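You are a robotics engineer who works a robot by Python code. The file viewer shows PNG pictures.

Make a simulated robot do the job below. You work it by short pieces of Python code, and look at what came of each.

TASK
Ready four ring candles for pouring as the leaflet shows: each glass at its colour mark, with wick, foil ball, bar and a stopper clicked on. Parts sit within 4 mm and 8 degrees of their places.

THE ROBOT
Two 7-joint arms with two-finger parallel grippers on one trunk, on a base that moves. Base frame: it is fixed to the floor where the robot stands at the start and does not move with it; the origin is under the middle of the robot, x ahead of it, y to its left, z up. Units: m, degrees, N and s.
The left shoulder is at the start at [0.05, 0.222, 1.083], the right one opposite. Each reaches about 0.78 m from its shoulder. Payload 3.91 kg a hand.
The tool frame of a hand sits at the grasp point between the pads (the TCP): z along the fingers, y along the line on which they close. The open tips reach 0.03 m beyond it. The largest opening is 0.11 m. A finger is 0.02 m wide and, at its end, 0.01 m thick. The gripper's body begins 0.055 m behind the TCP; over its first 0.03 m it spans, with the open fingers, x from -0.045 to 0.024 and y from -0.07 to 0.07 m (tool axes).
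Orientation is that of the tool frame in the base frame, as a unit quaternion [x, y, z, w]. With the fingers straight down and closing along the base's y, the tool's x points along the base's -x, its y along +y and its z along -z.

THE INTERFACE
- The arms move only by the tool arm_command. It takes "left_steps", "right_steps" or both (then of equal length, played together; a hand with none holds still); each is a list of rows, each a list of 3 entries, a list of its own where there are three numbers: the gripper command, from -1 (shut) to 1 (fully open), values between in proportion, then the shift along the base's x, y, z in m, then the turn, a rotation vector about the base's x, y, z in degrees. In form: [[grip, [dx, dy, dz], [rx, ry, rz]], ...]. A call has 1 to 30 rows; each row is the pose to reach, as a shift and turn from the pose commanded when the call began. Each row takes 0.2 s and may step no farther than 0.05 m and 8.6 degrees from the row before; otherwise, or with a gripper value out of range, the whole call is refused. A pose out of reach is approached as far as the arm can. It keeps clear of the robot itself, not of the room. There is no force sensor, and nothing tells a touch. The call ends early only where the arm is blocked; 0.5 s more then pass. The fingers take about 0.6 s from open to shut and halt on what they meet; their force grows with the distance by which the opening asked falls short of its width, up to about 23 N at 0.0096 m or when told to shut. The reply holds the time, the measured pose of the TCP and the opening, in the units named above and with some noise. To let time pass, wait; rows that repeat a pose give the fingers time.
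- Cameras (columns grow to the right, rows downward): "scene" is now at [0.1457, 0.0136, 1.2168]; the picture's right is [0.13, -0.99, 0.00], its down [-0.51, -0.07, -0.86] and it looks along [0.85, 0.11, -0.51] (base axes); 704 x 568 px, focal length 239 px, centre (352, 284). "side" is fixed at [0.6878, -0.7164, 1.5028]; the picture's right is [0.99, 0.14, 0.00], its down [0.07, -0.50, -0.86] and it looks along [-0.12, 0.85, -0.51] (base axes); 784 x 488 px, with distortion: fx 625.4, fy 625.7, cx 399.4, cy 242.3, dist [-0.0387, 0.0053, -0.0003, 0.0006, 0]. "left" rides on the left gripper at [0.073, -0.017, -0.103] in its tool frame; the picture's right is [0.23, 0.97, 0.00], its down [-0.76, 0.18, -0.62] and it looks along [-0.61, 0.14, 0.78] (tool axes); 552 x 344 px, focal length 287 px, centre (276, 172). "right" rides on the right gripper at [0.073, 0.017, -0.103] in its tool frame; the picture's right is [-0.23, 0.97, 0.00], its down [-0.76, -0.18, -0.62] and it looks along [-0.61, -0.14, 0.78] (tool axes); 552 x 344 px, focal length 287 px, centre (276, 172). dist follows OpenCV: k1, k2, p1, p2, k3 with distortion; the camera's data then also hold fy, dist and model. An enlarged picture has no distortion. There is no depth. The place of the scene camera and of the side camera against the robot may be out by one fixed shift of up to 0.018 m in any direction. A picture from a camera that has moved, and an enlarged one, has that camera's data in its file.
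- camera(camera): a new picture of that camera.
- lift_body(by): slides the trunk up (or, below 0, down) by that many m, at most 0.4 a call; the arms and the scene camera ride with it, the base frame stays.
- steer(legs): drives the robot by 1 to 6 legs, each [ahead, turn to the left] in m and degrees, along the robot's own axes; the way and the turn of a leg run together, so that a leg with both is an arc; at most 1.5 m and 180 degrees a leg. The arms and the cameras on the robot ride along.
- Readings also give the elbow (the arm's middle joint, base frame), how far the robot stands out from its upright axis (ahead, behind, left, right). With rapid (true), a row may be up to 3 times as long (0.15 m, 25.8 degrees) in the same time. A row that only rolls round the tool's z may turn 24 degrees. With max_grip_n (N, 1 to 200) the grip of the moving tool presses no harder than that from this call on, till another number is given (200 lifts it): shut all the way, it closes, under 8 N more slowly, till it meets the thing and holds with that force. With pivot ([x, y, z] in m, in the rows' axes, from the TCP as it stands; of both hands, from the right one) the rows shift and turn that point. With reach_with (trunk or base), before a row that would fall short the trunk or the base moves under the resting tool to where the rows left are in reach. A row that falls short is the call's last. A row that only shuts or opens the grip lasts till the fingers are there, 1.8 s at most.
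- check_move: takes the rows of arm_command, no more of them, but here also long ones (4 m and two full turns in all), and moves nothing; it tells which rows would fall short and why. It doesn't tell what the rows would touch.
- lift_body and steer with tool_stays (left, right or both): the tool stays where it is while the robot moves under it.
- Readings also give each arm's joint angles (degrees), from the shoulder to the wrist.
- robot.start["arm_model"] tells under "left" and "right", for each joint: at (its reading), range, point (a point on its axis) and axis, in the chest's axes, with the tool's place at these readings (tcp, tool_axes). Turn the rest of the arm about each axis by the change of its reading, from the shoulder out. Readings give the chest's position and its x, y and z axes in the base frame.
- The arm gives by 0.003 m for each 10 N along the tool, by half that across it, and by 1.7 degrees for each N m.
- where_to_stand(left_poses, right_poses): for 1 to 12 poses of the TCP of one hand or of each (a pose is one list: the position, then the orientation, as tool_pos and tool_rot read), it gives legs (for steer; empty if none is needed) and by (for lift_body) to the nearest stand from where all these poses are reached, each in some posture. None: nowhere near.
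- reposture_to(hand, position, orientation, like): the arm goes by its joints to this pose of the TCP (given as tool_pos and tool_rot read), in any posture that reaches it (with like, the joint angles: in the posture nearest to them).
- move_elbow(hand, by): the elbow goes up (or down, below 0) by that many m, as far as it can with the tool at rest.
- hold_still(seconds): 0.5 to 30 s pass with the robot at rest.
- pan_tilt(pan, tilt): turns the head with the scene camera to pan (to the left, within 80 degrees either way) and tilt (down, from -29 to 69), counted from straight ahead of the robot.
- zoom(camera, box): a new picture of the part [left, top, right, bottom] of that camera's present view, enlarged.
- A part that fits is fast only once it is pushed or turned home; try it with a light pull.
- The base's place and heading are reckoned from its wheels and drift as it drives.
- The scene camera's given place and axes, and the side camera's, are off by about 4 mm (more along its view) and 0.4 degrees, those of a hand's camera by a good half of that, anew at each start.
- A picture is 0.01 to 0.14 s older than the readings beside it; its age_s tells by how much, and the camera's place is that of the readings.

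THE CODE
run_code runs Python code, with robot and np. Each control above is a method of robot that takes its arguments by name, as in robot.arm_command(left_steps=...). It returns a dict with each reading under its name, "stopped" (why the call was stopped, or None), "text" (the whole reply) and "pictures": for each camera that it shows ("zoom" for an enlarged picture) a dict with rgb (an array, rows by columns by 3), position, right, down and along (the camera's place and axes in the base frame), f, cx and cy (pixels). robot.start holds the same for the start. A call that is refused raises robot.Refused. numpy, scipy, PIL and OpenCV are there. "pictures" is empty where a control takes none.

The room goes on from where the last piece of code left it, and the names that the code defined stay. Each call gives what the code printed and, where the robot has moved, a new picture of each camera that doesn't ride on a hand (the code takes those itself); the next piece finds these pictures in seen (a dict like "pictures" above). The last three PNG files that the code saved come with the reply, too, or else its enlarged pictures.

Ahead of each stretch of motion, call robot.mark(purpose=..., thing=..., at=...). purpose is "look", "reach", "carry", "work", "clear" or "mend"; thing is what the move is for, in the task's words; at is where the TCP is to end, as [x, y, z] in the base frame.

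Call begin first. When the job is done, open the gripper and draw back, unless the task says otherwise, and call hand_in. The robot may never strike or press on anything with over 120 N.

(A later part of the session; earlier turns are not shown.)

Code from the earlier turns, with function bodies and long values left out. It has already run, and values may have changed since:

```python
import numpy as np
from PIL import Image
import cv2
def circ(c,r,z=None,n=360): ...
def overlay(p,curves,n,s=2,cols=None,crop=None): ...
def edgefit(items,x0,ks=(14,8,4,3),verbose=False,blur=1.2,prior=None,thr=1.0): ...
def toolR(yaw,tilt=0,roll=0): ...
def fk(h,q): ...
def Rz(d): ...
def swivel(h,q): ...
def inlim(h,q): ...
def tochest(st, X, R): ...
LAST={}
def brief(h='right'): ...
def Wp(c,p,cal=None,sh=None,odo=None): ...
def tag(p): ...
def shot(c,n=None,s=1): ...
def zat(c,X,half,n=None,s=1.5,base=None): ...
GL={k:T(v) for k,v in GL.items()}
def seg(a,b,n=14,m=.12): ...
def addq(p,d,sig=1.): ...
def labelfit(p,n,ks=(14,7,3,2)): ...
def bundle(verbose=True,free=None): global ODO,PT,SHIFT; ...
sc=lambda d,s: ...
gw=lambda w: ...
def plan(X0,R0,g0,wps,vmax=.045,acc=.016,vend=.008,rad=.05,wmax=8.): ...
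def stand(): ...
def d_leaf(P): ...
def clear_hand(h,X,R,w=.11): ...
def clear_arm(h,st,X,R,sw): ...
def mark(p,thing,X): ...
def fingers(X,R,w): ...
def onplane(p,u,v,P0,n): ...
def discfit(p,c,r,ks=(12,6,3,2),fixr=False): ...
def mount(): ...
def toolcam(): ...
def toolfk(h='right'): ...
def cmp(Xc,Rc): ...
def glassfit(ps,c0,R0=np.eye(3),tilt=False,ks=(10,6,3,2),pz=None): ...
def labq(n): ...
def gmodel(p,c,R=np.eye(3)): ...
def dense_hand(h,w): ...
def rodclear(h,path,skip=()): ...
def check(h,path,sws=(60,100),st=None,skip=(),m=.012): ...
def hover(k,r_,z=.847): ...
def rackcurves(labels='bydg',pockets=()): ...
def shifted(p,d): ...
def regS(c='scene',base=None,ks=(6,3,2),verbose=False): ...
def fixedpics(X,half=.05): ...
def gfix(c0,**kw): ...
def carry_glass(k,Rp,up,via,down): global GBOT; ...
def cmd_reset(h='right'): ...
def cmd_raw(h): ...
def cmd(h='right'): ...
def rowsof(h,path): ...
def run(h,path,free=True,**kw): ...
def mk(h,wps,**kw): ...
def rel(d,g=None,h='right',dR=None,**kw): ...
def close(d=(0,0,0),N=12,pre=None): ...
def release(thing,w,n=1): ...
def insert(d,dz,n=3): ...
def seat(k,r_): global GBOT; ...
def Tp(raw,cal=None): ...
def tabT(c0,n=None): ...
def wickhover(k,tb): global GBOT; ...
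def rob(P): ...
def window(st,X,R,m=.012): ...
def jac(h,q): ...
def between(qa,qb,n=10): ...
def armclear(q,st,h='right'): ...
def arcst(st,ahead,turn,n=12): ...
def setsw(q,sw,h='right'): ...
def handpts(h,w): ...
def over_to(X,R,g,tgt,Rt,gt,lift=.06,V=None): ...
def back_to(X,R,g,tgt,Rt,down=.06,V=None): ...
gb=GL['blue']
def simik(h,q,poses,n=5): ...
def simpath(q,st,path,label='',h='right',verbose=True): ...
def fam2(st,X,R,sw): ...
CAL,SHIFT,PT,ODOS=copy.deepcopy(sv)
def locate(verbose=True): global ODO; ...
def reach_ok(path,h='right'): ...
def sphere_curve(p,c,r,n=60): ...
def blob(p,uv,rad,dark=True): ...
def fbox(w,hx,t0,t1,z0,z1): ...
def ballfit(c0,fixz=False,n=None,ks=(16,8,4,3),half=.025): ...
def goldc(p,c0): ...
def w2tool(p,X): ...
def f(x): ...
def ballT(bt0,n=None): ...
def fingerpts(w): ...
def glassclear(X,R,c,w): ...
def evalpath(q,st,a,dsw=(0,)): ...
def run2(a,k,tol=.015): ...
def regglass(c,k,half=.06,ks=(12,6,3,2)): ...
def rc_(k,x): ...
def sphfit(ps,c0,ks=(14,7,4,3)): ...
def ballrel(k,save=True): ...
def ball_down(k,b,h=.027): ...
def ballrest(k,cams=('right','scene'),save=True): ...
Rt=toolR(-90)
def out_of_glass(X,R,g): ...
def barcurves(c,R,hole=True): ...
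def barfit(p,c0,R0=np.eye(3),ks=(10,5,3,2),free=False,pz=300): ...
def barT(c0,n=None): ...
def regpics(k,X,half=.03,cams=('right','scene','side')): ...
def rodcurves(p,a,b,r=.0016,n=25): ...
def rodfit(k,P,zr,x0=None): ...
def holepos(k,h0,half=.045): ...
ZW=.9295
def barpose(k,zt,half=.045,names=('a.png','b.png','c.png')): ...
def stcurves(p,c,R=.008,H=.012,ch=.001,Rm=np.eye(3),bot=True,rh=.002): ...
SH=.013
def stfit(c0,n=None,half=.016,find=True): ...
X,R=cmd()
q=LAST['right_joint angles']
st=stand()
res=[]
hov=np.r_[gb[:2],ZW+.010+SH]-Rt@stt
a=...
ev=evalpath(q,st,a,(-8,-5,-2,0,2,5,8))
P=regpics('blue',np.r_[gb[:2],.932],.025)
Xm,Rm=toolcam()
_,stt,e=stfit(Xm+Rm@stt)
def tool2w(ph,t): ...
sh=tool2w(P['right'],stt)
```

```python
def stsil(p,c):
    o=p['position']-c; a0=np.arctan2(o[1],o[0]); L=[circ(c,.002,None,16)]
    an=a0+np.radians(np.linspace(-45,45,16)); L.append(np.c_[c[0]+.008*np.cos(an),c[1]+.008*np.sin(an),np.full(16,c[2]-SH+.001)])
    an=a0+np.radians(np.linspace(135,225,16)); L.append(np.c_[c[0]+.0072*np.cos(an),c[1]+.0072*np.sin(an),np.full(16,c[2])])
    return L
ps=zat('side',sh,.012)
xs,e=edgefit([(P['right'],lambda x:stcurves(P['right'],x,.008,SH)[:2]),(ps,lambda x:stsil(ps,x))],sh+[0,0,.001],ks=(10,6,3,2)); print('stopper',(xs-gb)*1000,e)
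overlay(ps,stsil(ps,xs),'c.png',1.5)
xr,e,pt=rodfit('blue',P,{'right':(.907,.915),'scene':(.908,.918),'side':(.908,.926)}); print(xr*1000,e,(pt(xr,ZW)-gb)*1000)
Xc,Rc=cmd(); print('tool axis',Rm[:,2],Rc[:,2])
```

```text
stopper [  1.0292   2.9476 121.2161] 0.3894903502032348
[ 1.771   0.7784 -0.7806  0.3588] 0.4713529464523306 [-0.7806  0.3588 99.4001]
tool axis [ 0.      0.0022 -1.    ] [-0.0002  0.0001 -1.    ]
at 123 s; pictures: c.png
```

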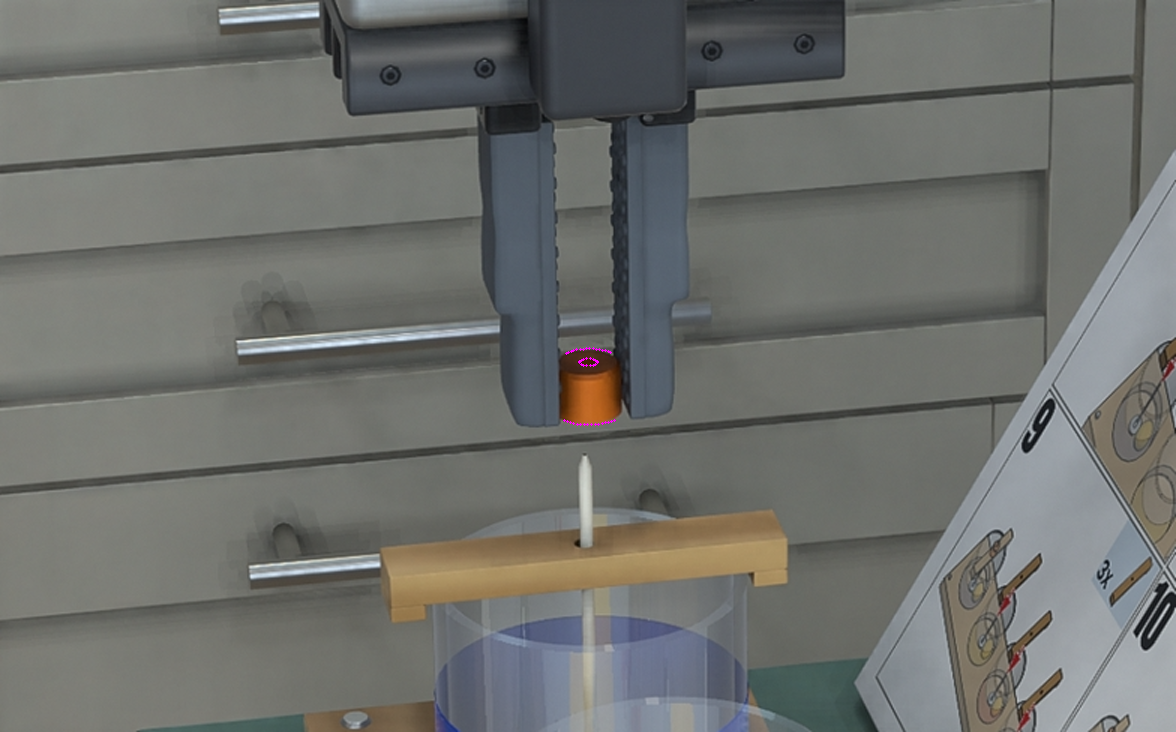

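```python
d=np.r_[gb[:2]+[-.0006,.0004]-xs[:2],0]; X,R=cmd()
mark('carry','stopper',X+d+[0,0,-.032])
a=[(X+d*.7+[0,0,-.001],R,-1.),(X+d+[0,0,-.004],R,-1.),(X+d+[0,0,-.008],R,-1.),(X+d+[0,0,-.013],R,-1.),(X+d+[0,0,-.019],R,-1.),(X+d+[0,0,-.024],R,-1.),(X+d+[0,0,-.027],R,-1.)]
if reach_ok(a): run('right',a,free=False); brief()
def stlook(k,cams=('right','side'),names=('a.png','c.png'),half=.022):
    global stt
    Xm,Rm=toolcam(); _,stt,e=stfit(Xm+Rm@stt,find=False)
    P=regpics(k,np.r_[GL[k][:2],.92],half,cams); sh=tool2w(P['right'],stt); it=[(P['right'],lambda x:stcurves(P['right'],x,.008,SH)[1:3])]
    if 'side' in cams: it.append((P['side'],lambda x:stsil(P['side'],x)[1:]))
    xs,e2=edgefit(it,sh+[0,0,.001],ks=(8,5,3,2),prior=lambda x:(x[2]-sh[2]-.001)*300)
    print('in tool',stt*1000,e,'hand',(sh-GL[k])*1000,'joint',(xs-GL[k])*1000,e2)
    for c,n in zip(cams,names): overlay(P[c],stcurves(P[c],xs,.008,SH)[1:] if c=='right' else stsil(P[c],xs)[1:],n,2 if c=='right' else 1.5)
    return xs,P
xs,P=stlook('blue')
```

```text
t 125.0 stop None right X [0.5841 0.2266 0.9414] grip 0.0149 q [-37.1, 102.8, 6.5, 136.2, -106.5, 61.1, 54.2] sw 66 elb [0.7736 0.063  1.2774] chest z 1.2329
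in tool [ 0.4743  0.0715 15.8827] 0.23507469624827732 hand [-0.5733  0.0668 94.3337] joint [-0.4259  0.5683 95.151 ] 0.39900498946958873
at 125 s; pictures: scene, side, a.png, c.png
```

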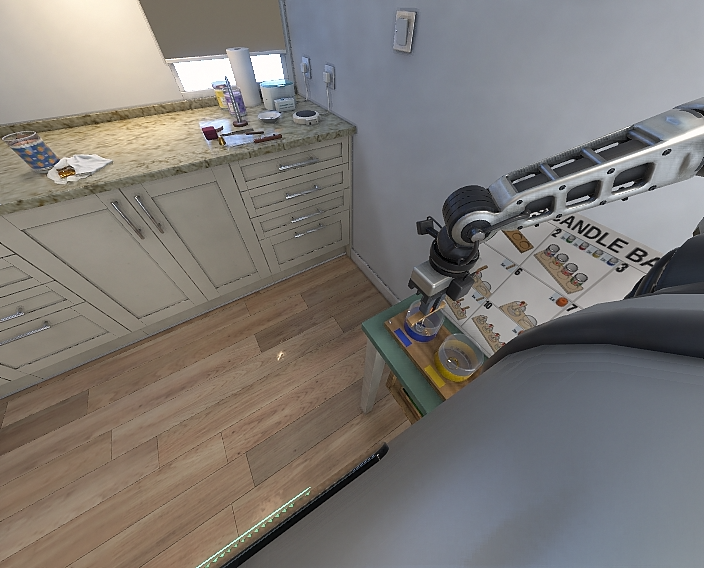

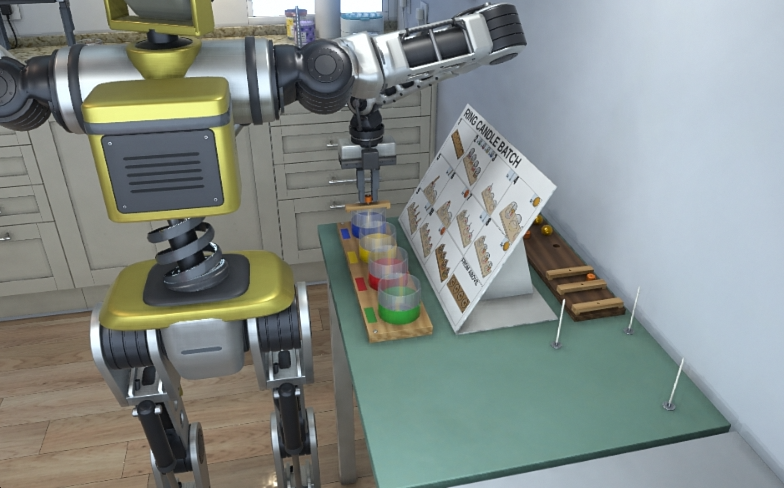

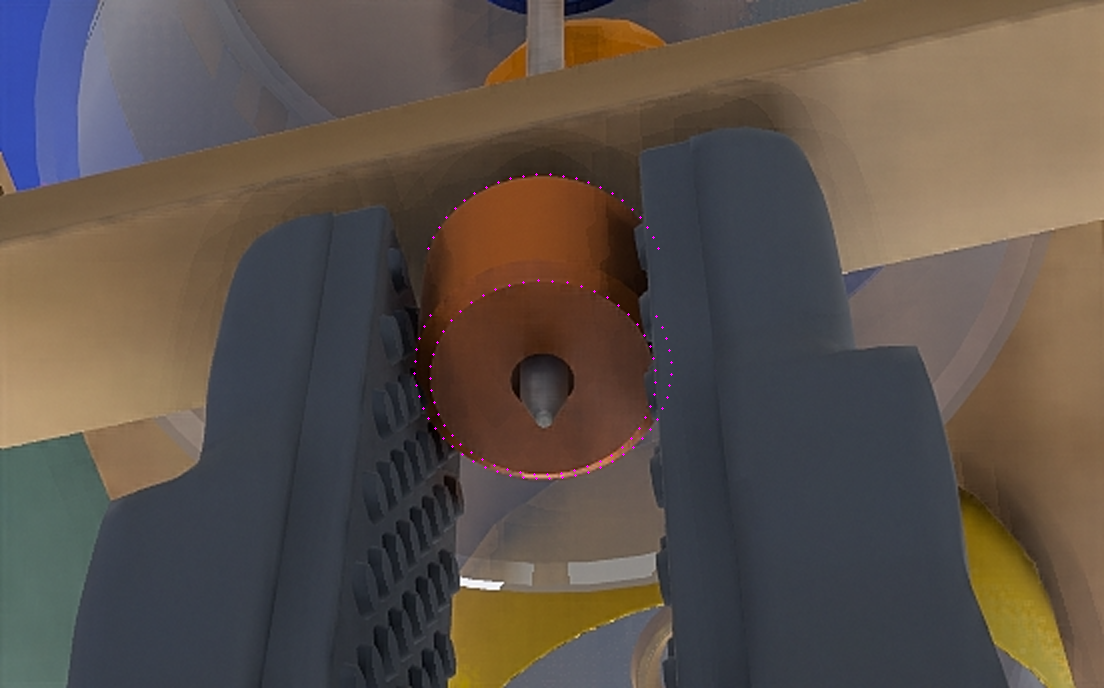

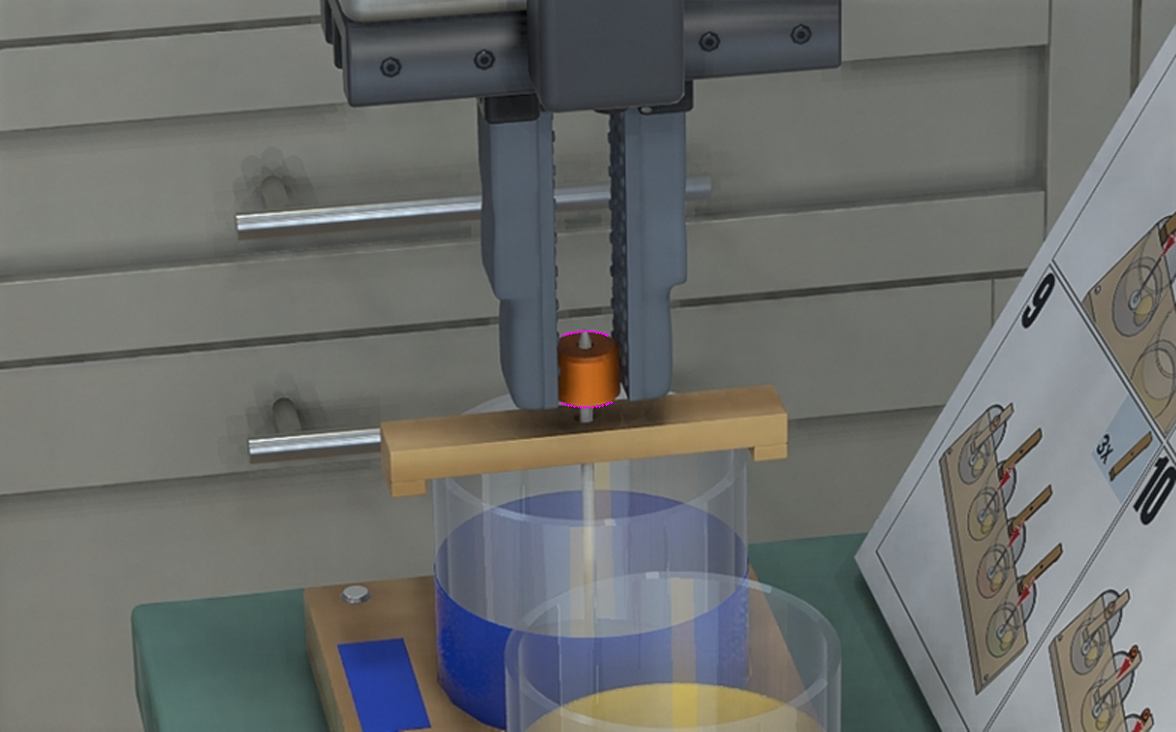

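```python
xb0=barpose('blue',.9065,names=(None,None,None))
X,R=cmd(); Xp=X.copy(); mark('work','stopper',X+[0,0,-.011])
a=[(X+[0,0,-z],R,-1.) for z in(.003,.006,.0085,.011)]
run('right',a,free=False); brief()
xs,P=stlook('blue'); xb1=barpose('blue',.9065,names=(None,None,None))
```

```text
bar [-1.5657  0.7607 76.298 ] [ 0.0446 -0.2835 -0.0963] 0.37061612748628336
t 126.1 stop None right X [0.5821 0.2289 0.935 ] grip 0.0149 q [-41.4, 104.6, 8.6, 135.5, -107.7, 58.8, 55.6] sw 64 elb [0.7704 0.0725 1.2785] chest z 1.2345
in tool [ 0.4839  0.0507 15.833 ] 0.3333106401904673 hand [-1.3584  0.7592 87.3204] joint [-1.2348  1.2265 88.0299] 0.22302243401585203
bar [-1.5512  0.7313 76.2775] [ 0.0295 -0.2672  0.0675] 0.3755346476300443
at 126 s; pictures: scene, side, a.png, c.png
```

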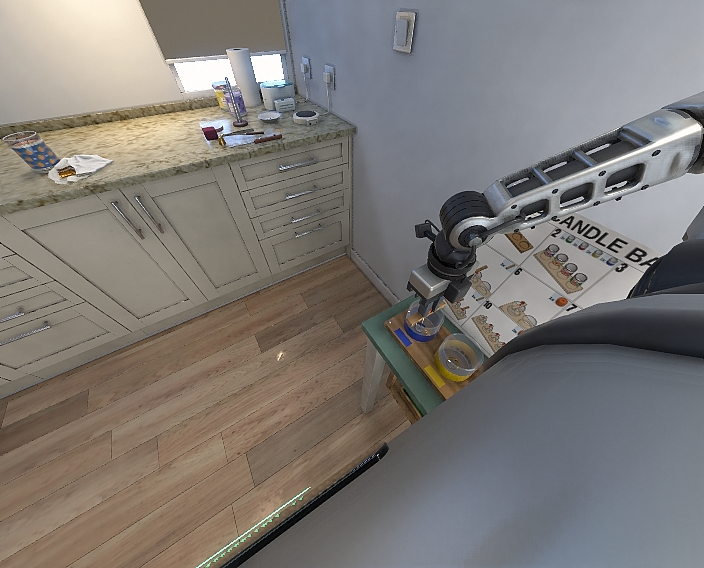

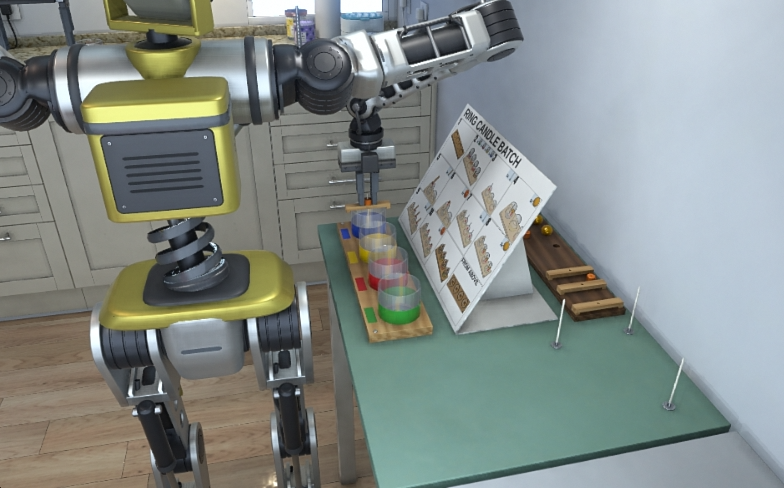

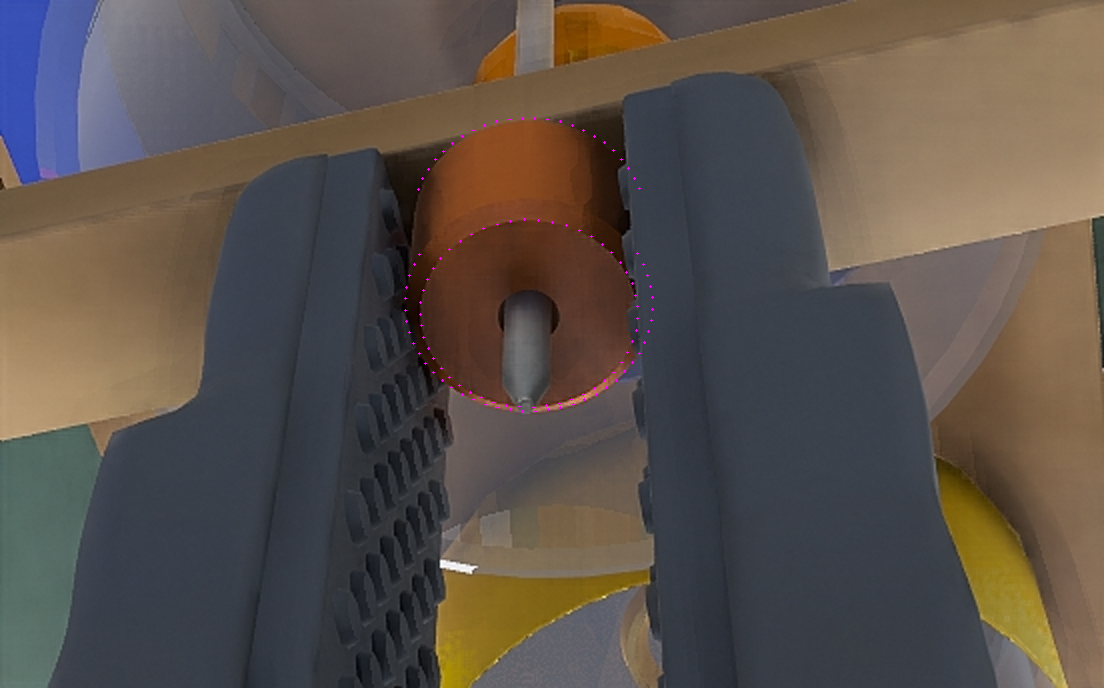

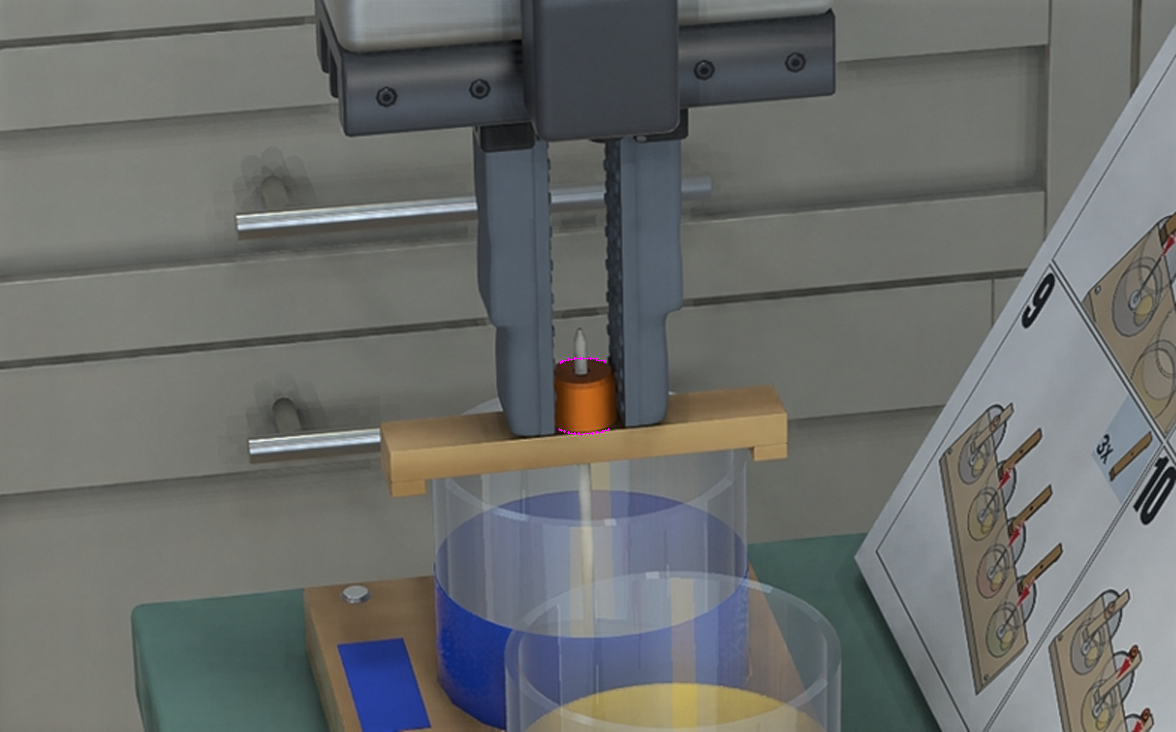

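```python
def tipT(n=None):
    """height of the wick's tip above the held stopper's top, from the hand camera"""
    Xm,Rm=toolcam(); p=zat('right',Xm+Rm@(stt+[0,0,-.005]),.014); q=Tp(p['raw']); im=cv2.GaussianBlur(p['rgb'].astype(np.float32),(0,0),1)
    if n: cv2.imwrite(n,cv2.resize(p['rgb'][...,::-1],None,fx=2,fy=2,interpolation=cv2.INTER_CUBIC))
    return p,q
p_before,q_=tipT('b.png'); P_before=P
X,R=cmd(); mark('work','stopper',X+[0,0,.007])
run('right',[(X+[0,0,z],R,-1.) for z in(.003,.0055,.007)],free=False); brief()
xs,P=stlook('blue'); xb1=barpose('blue',.9065,names=(None,None,None))
p_after,_=tipT()
Image.fromarray(np.hstack([p_before['rgb'],p_after['rgb']])).save('b.png')
```

```text
t 126.9 stop None right X [0.5826 0.2267 0.9375] grip 0.0149 q [-39.6, 103.8, 7.7, 135.8, -107.1, 59.8, 54.9] sw 65 elb [0.7742 0.0691 1.2752] chest z 1.2335
in tool [ 0.4236  0.0395 15.8939] 0.34126248398660153 hand [-0.822   0.307  89.5796] joint [-0.65    0.9328 90.5634] 0.34773983625063165
bar [-1.4937  0.7552 76.3209] [ 0.0397 -0.2207  0.1474] 0.4698028231853136
at 127 s; pictures: scene, side, a.png, c.png, b.png
```

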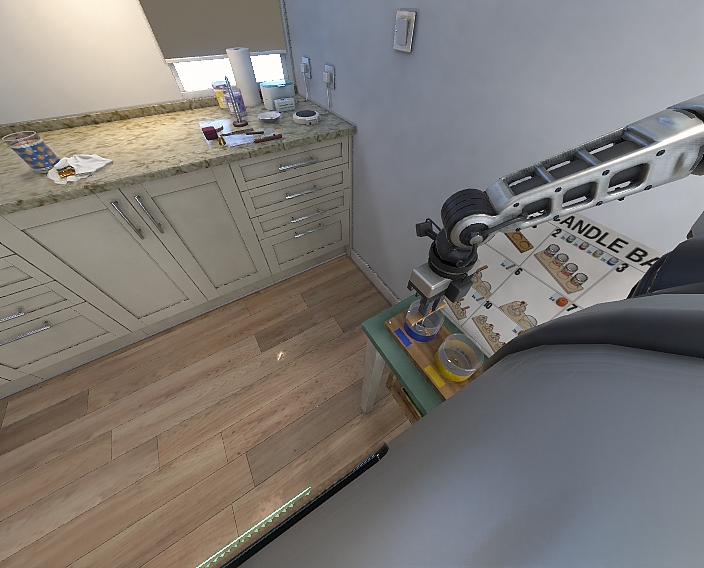

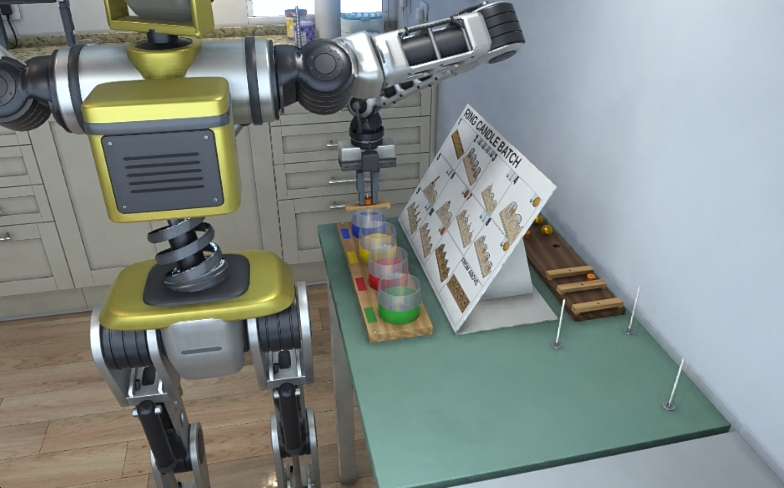

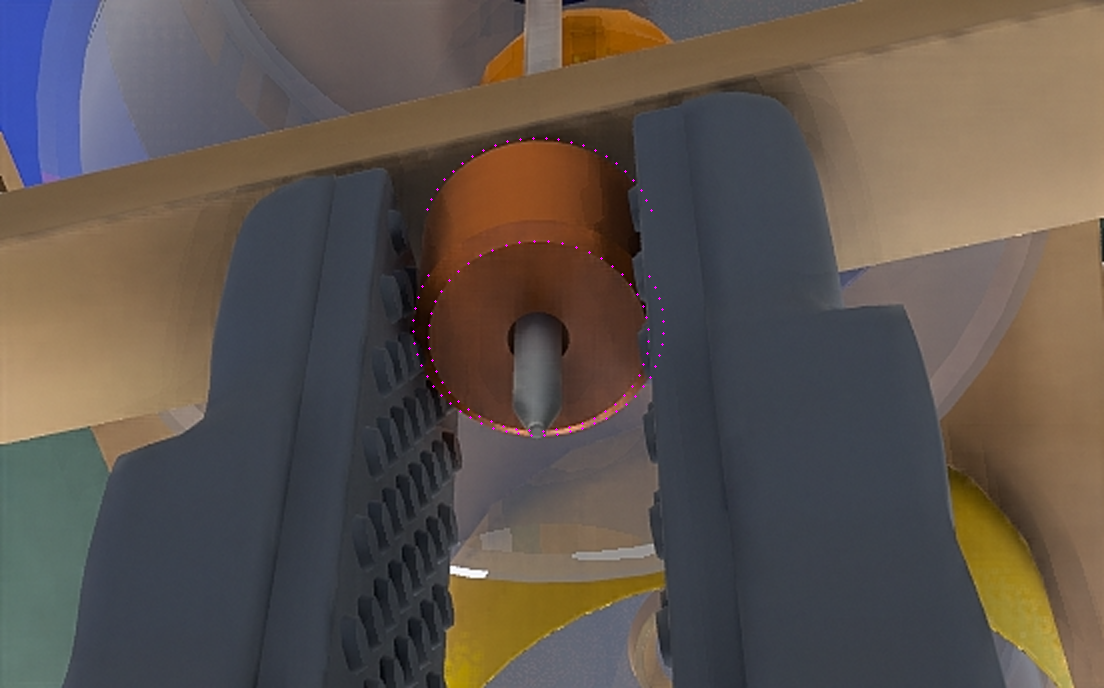

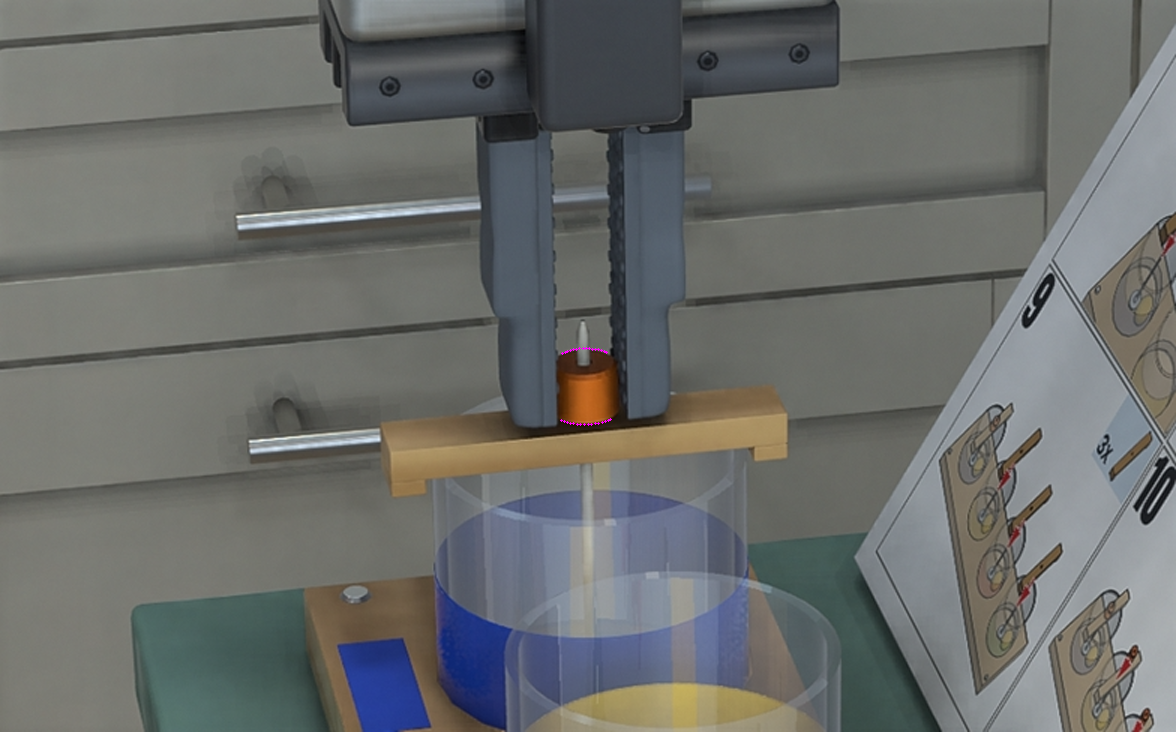

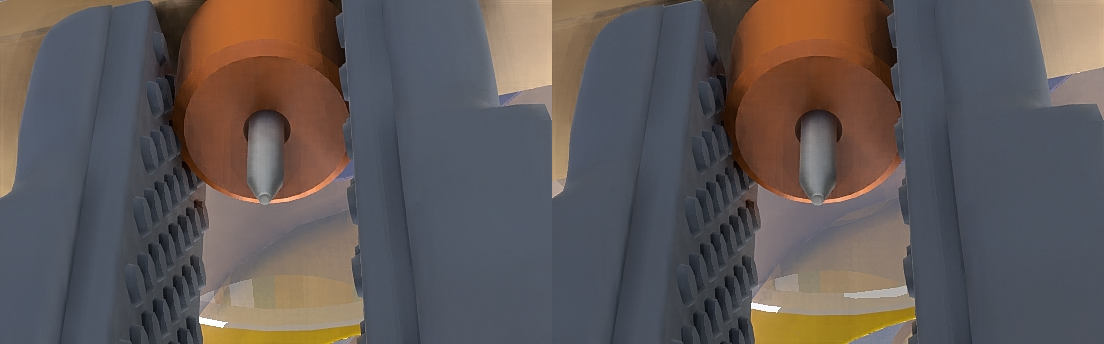

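```python
X,R=cmd(); mark('work','stopper',X+[0,0,-.003])
run('right',[(X+[0,0,-.002],R,-1.),(X+[0,0,-.003],R,-1.)],free=False)
release('stopper',.03,2); brief()
def stfinal(k,cams=('right','side'),names=('a.png','c.png'),half=.03):
    P=regpics(k,np.r_[GL[k][:2],.905],half,cams); c0=GL[k]+[0,0,.0883]
    it=[(P[c],(lambda x,c=c:stcurves(P[c],x,.008,SH)[1:3] if c!='side' else stsil(P[c],x)[1:])) for c in cams]
    xs,e2=edgefit(it,c0,ks=(14,8,5,3,2),prior=lambda x:(x[2]-c0[2])*300); print('stopper',(xs-GL[k])*1000,e2)
    for c,n in zip(cams,names): overlay(P[c],stcurves(P[c],xs,.008,SH)[1:] if c!='side' else stsil(P[c],xs)[1:],n,2 if c=='right' else 1.5)
    return xs
stfinal('blue'); barpose('blue',.9065,names=(None,'b.png',None))
```

```text
t 128.6 stop None right X [0.5824 0.228  0.9354] grip 0.0301 q [-40.7, 104.2, 8.1, 135.6, -107.6, 59.2, 55.3] sw 64 elb [0.7718 0.0728 1.2788] chest z 1.2336
stopper [-0.3536  0.1032 88.4057] 0.29786921712689896
bar [-1.5064  0.7394 76.2787] [ 0.0453 -0.2253  0.0244] 0.37169538001332125
at 129 s; pictures: scene, side, a.png, c.png, b.png
```

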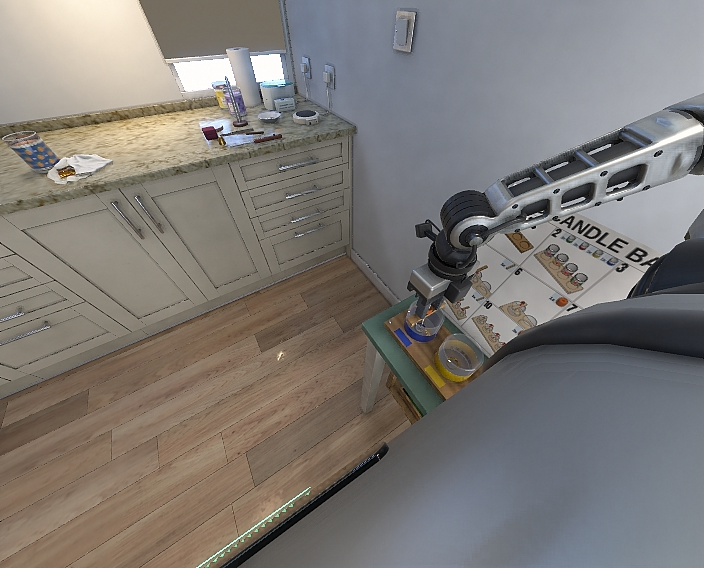

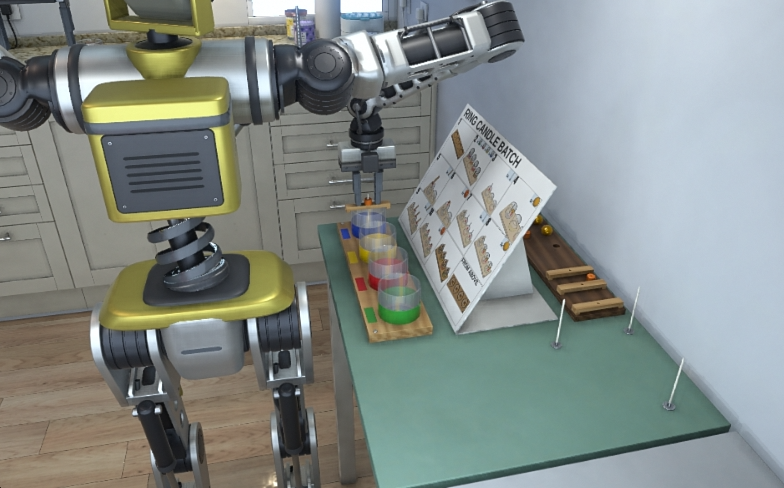

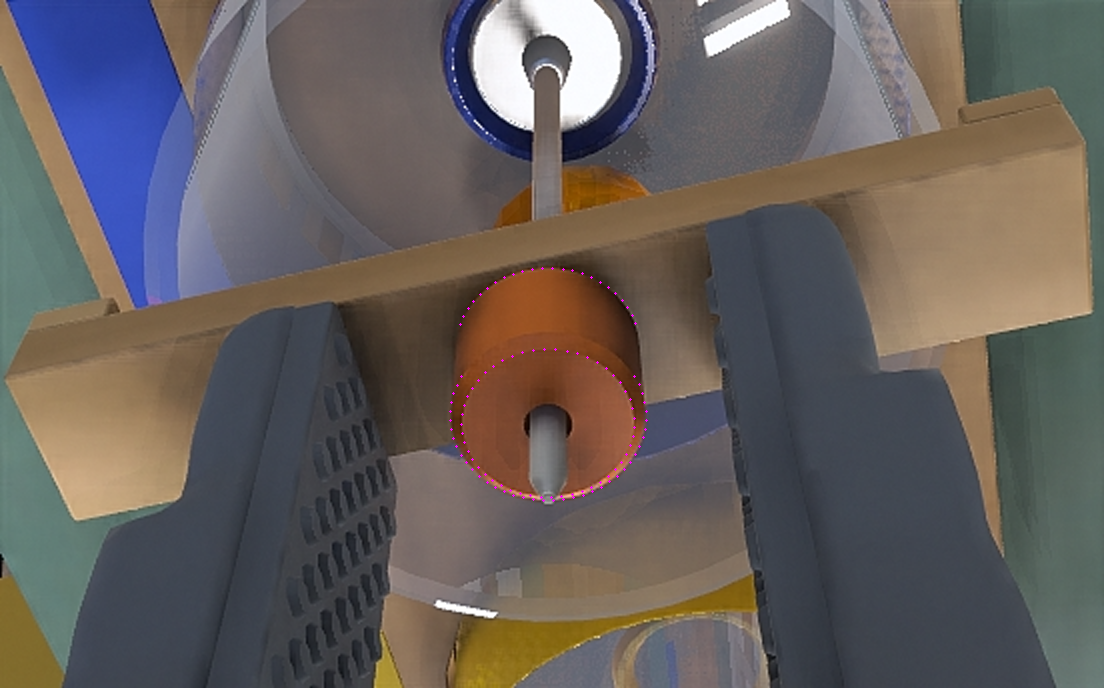

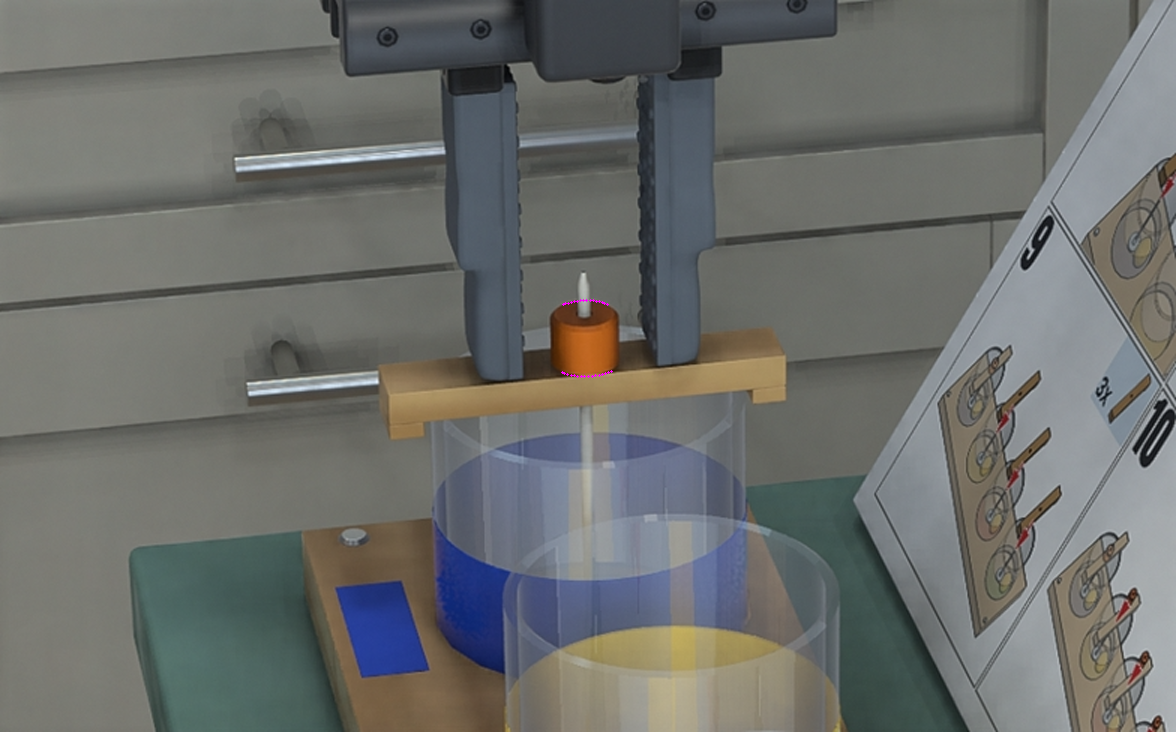

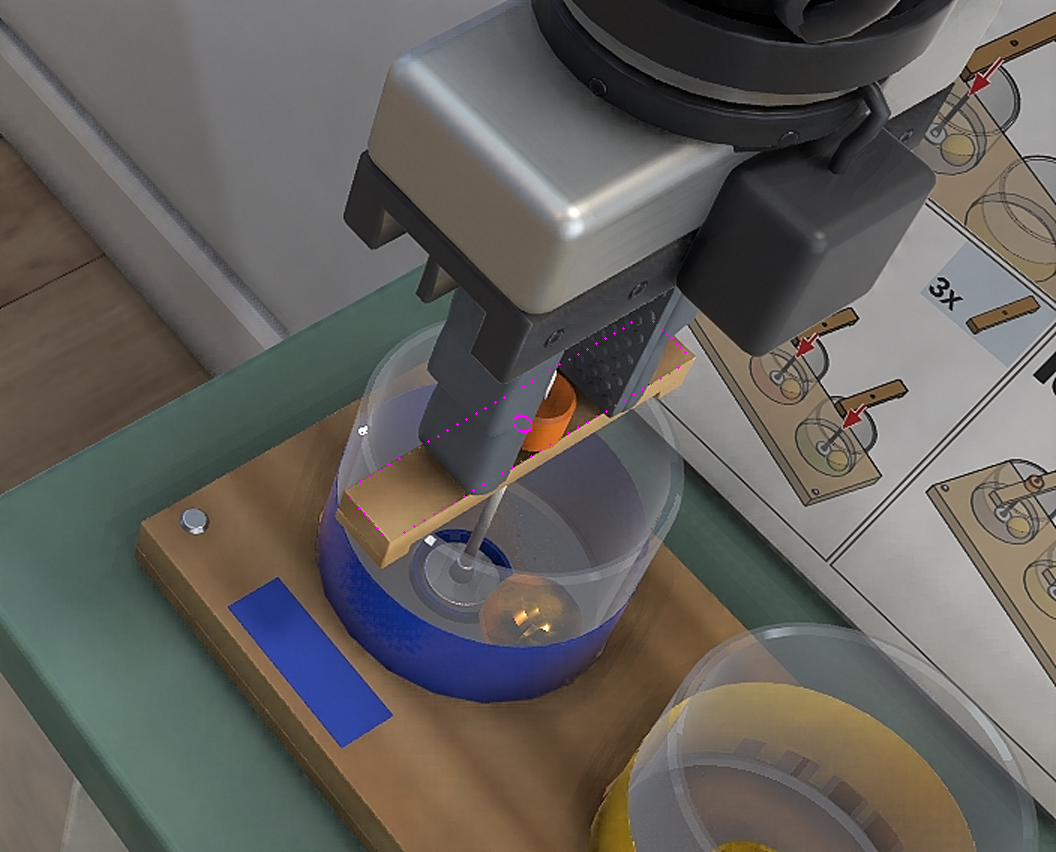

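```python
X0,R0,P0,_=fk('right',LAST['right_joint angles']); print(P0, np.linalg.norm(P0[3]-P0[1]),np.linalg.norm(P0[5]-P0[3]),np.linalg.norm(X0-P0[5]))
print({k:PT[k] for k in('w2','w3','w4','lBR','lBL','lTR')})
```

```text
[[ 0.05   -0.1578  0.    ]
 [ 0.05   -0.2222  0.    ]
 [ 0.0644 -0.3087  0.0166]
 [ 0.1145 -0.51    0.0445]
 [ 0.1723 -0.4571 -0.0078]
 [ 0.2649 -0.3167 -0.1082]
 [ 0.265  -0.3168 -0.1632]] 0.2983045263595615 0.288645508886655 0.1899999992446957
{'w2': array([ 0.8262, -0.1873,  0.8249]), 'w3': array([ 0.965, -0.18 ,  0.825]), 'w4': array([ 0.9292, -0.355 ,  0.8251]), 'lBR': array([ 0.6691, -0.1249,  0.8284]), 'lBL': array([0.6634, 0.2929, 0.8285]), 'lTR': array([ 0.8171, -0.1229,  1.0872])}
at 129 s; pictures: none, as the robot has not moved
```

```python
st0=stand(); q0=np.array(LAST['right_joint angles']); X,R=cmd()
def ride(st0,st1,X,R):
    x,r=tochest(st0,X,R); return x@Rz(st1[2]).T+[st1[0],st1[1],st1[3]],Rz(st1[2])@r
def quick(q,st,path):
    ps=[tochest(st,X,R) for X,R,g in path]; qs=simik('right',q,ps,n=2)
    err=max(np.linalg.norm(fk('right',q_)[0]-p_[0]) for q_,p_ in zip(qs,ps))
    return qs[-1],min(min(armclear(q_,st)[:2]) for q_ in qs),min(min(clear_hand('right',X,R,(g+1)*.055)) for X,R,g in path),min(inlim('right',q_) for q_ in qs),err
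Xl=X+[0,0,.07]; ql=simik('right',q0,[tochest(st0,X+[0,0,z],R) for z in(.02,.045,.07)])[-1]; print(ql,swivel('right',ql))
for H in(14,18,22,26):
    st1=(st0[0],st0[1],H,st0[3]); sh=np.array([.05,-.2222,0])@Rz(H).T+[st1[0],st1[1],st1[3]]
    print(H,'ride',ride(st0,st1,Xl,R)[0],{k:round(np.linalg.norm(np.r_[GL[k][:2],.925+.19]-sh),3) for k in('yellow','red','green')},{k:round(np.linalg.norm(np.r_[PT[k][:2],.914+.19]-sh),3) for k in('w2','w3','w4')})
sts=arcst(st0,0,22-st0[2],16)
for s in sts:
    Xr,Rr=ride(st0,s,Xl,R); print(round(s[2]),Xr,np.round(clear_hand('right',Xr,Rr,.03),3),np.round(armclear(ql,s)[:2],3),rodclear('right',[(Xr,Rr,gw(.03))]))
```

```text
[ -7.063  104.1539  -9.1118 140.1793 -93.3662  68.7761  49.2531] 70.58642882258424
14 ride [ 0.5932 -0.2737  1.0045] {'yellow': np.float64(0.445), 'red': np.float64(0.368), 'green': np.float64(0.304)} {'w2': np.float64(0.483), 'w3': np.float64(0.618), 'w4': np.float64(0.594)}
18 ride [ 0.6094 -0.2499  1.0045] {'yellow': np.float64(0.432), 'red': np.float64(0.354), 'green': np.float64(0.29)} {'w2': np.float64(0.469), 'w3': np.float64(0.604), 'w4': np.float64(0.582)}
22 ride [ 0.6239 -0.225   1.0045] {'yellow': np.float64(0.418), 'red': np.float64(0.34), 'green': np.float64(0.276)} {'w2': np.float64(0.456), 'w3': np.float64(0.591), 'w4': np.float64(0.571)}
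26 ride [ 0.6366 -0.1992  1.0045] {'yellow': np.float64(0.404), 'red': np.float64(0.326), 'green': np.float64(0.261)} {'w2': np.float64(0.443), 'w3': np.float64(0.578), 'w4': np.float64(0.562)}
85 [0.6013 0.2027 1.0045] [0.102 0.347] [0.143 0.175] {'w2': np.float64(0.399), 'w3': np.float64(0.466), 'w4': np.float64(0.587), 'blue': np.float64(0.05)}
80 [0.6173 0.1773 1.0045] [0.088 0.33 ] [0.143 0.174] {'w2': np.float64(0.369), 'w3': np.float64(0.437), 'w4': np.float64(0.555), 'blue': np.float64(0.061)}
76 [0.6314 0.1508 1.0045] [0.075 0.315] [0.141 0.176] {'w2': np.float64(0.339), 'w3': np.float64(0.41), 'w4': np.float64(0.524), 'blue': np.float64(0.082)}
72 [0.6436 0.1234 1.0045] [0.064 0.302] [0.139 0.181] {'w2': np.float64(0.311), 'w3': np.float64(0.384), 'w4': np.float64(0.494), 'blue': np.float64(0.107)}
68 [0.6537 0.0951 1.0045] [0.056 0.29 ] [0.137 0.188] {'w2': np.float64(0.284), 'w3': np.float64(0.361), 'w4': np.float64(0.465), 'blue': np.float64(0.134)}
64 [0.6617 0.0662 1.0045] [0.049 0.277] [0.136 0.198] {'w2': np.float64(0.259), 'w3': np.float64(0.342), 'w4': np.float64(0.437), 'blue': np.float64(0.161)}
60 [0.6676 0.0368 1.0045] [0.045 0.266] [0.134 0.211] {'w2': np.float64(0.237), 'w3': np.float64(0.326), 'w4': np.float64(0.412), 'blue': np.float64(0.189)}
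55 [0.6714 0.007  1.0045] [0.043 0.258] [0.132 0.226] {'w2': np.float64(0.219), 'w3': np.float64(0.31), 'w4': np.float64(0.388), 'blue': np.float64(0.211)}
51 [ 0.673  -0.023   1.0045] [0.043 0.253] [0.131 0.244] {'w2': np.float64(0.205), 'w3': np.float64(0.293), 'w4': np.float64(0.368), 'blue': np.float64(0.234)}
47 [ 0.6724 -0.053   1.0045] [0.044 0.249] [0.131 0.264] {'w2': np.float64(0.187), 'w3': np.float64(0.281), 'w4': np.float64(0.351), 'blue': np.float64(0.257)}
43 [ 0.6696 -0.0829  1.0045] [0.046 0.249] [0.134 0.286] {'w2': np.float64(0.171), 'w3': np.float64(0.274), 'w4': np.float64(0.335), 'blue': np.float64(0.281)}
39 [ 0.6647 -0.1125  1.0045] [0.048 0.251] [0.138 0.311] {'w2': np.float64(0.161), 'w3': np.float64(0.275), 'w4': np.float64(0.318), 'blue': np.float64(0.305)}
35 [ 0.6576 -0.1417  1.0045] [0.053 0.255] [0.145 0.319] {'w2': np.float64(0.159), 'w3': np.float64(0.281), 'w4': np.float64(0.304), 'blue': np.float64(0.329)}
30 [ 0.6484 -0.1702  1.0045] [0.061 0.262] [0.158 0.329] {'w2': np.float64(0.165), 'w3': np.float64(0.282), 'w4': np.float64(0.296), 'blue': np.float64(0.354)}
26 [ 0.6371 -0.1981  1.0045] [0.081 0.272] [0.175 0.34 ] {'w2': np.float64(0.179), 'w3': np.float64(0.287), 'w4': np.float64(0.294), 'blue': np.float64(0.378)}
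22 [ 0.6239 -0.225   1.0045] [0.108 0.284] [0.195 0.353] {'w2': np.float64(0.199), 'w3': np.float64(0.298), 'w4': np.float64(0.298), 'blue': np.float64(0.402)}
at 129 s; pictures: none, as the robot has not moved
```

```python
def to_wick(X,R,g,w,Rw,lift=0.,hov=0.035):
    tg=np.r_[PT[w][:2],.914]; wp=[]
    if lift: wp.append((X+[0,0,lift],R,g,.03))
    if X[1]>-.15: wp.append((np.array([.64,-.19,.99]),None,None,.08))
    wp+=[(tg+[0,0,.075]-Rw[:,2]*0,Rw,gw(.03),.05),(tg+[0,0,hov],Rw,None)]
    return plan(X,R,g,wp,vend=.006)
def to_glass(X,R,k,Rg,tabw):
    """tabw: tab below the TCP, world axes at the glass"""
    tg=np.r_[GL[k][:2],.846]-tabw; zt=1.005
    wp=[(np.r_[X[:2],zt-.02],R,None,.04),(np.array([.66,-.19,zt+.005]),None,None,.09),(np.r_[tg[:2],zt+.005],Rg,None,.02),(tg,Rg,None)]
    return plan(X,R,-1.,wp,vend=.006)
import itertools
for H in(24,30):
    st1=(st0[0],st0[1],H,st0[3]); Xr,Rr=ride(st0,st1,Xl,R); print('H',H)
    for yw in(-30,-60,-90,-120):
        a=to_wick(Xr,Rr,gw(.03),'w2',toolR(yw),hov=0); r1=quick(ql,st1,a); print(' w2 yaw',yw,len(a),np.round(r1[0]),np.round(r1[1:],3),round(swivel('right',r1[0])))
        for yg in(-30,-60,-90):
            b=to_glass(a[-1][0],a[-1][1],'yellow',toolR(yg),np.array([0,0,-.0875])); r2=quick(r1[0],st1,b); print('    yellow yaw',yg,len(b),np.round(r2[0]),np.round(r2[1:],3),round(swivel('right',r2[0])))
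```

```text
H 24
 w2 yaw -30 20 [ -66.  134.   23.   88.  -64.   45. -105.] [ 0.019 -0.015  0.     0.   ] 41
    yellow yaw -30 16 [-66. 147.  55. 124. -84.  60. -42.] [ 0.025 -0.007  0.     0.15 ] 62
    yellow yaw -60 16 [-66. 147.  55. 124. -84.  60. -12.] [ 0.025 -0.007  0.     0.15 ] 62
    yellow yaw -90 16 [-66. 147.  55. 124. -84.  60.  18.] [ 0.025 -0.007  0.     0.15 ] 62
 w2 yaw -60 16 [-66. 134.  23.  88. -64.  45. -75.] [ 0.019 -0.032  0.     0.   ] 41
    yellow yaw -30 16 [-66. 147.  55. 124. -84.  60. -42.] [ 0.025 -0.026  0.     0.15 ] 62
    yellow yaw -60 16 [-66. 147.  55. 124. -84.  60. -12.] [ 0.025 -0.026  0.     0.15 ] 62
    yellow yaw -90 16 [-66. 147.  55. 124. -84.  60.  18.] [ 0.025 -0.026  0.     0.15 ] 62
 w2 yaw -90 13 [-66. 134.  23.  88. -64.  45. -45.] [ 0.019 -0.014  0.     0.   ] 41
    yellow yaw -30 16 [-66. 147.  55. 124. -84.  60. -42.] [ 0.025 -0.012  0.     0.15 ] 62
    yellow yaw -60 16 [-66. 147.  55. 124. -84.  60. -12.] [ 0.025 -0.014  0.     0.15 ] 62
    yellow yaw -90 16 [-66. 147.  55. 124. -84.  60.  18.] [ 0.025 -0.015  0.     0.15 ] 62
 w2 yaw -120 9 [-66. 134.  23.  88. -64.  45. -15.] [0.019 0.002 0.    0.   ] 41
    yellow yaw -30 17 [-66. 147.  55. 124. -84.  60. -42.] [ 0.025 -0.003  0.     0.15 ] 62
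    yellow yaw -60 16 [-66. 147.  55. 124. -84.  60. -12.] [ 0.025 -0.001  0.     0.15 ] 62
    yellow yaw -90 16 [-66. 147.  55. 124. -84.  60.  18.] [ 0.025 -0.004  0.     0.15 ] 62
H 30
 w2 yaw -30 19 [ -63.  120.   25.   93.  -75.   49. -100.] [ 0.019 -0.015  3.309  0.   ] 50
    yellow yaw -30 16 [-66. 147.  52. 124. -85.  58. -37.] [ 0.025 -0.007  0.     0.118] 61
    yellow yaw -60 16 [-66. 147.  52. 124. -85.  58.  -7.] [ 0.025 -0.007  0.     0.118] 61
    yellow yaw -90 16 [-66. 147.  52. 124. -85.  58.  23.] [ 0.025 -0.007  0.     0.118] 61
 w2 yaw -60 16 [-63. 120.  24.  93. -75.  49. -70.] [ 0.019 -0.032  3.488  0.   ] 50
    yellow yaw -30 16 [-66. 147.  52. 124. -85.  58. -37.] [ 0.025 -0.026  0.     0.118] 61
    yellow yaw -60 16 [-66. 147.  52. 124. -85.  58.  -7.] [ 0.025 -0.026  0.     0.118] 61
    yellow yaw -90 16 [-66. 147.  52. 124. -85.  58.  23.] [ 0.025 -0.026  0.     0.118] 61
 w2 yaw -90 12 [-62. 120.  24.  93. -75.  49. -40.] [ 0.019 -0.013  3.649  0.   ] 50
    yellow yaw -30 16 [-66. 147.  52. 124. -85.  58. -37.] [ 0.025 -0.012  0.     0.118] 61
    yellow yaw -60 16 [-66. 147.  52. 124. -85.  58.  -7.] [ 0.025 -0.014  0.     0.118] 61
    yellow yaw -90 16 [-66. 147.  52. 124. -85.  58.  23.] [ 0.025 -0.015  0.     0.118] 61
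 w2 yaw -120 8 [-62. 120.  24.  93. -75.  49. -10.] [ 0.019 -0.005  3.742  0.   ] 49
    yellow yaw -30 17 [-66. 147.  52. 124. -85.  58. -37.] [ 0.025 -0.003  0.     0.118] 61
    yellow yaw -60 16 [-66. 147.  52. 124. -85.  58.  -7.] [ 0.025 -0.001  0.     0.118] 61
    yellow yaw -90 16 [-66. 147.  52. 124. -85.  58.  23.] [ 0.025 -0.004  0.     0.118] 61
at 129 s; pictures: none, as the robot has not moved
```

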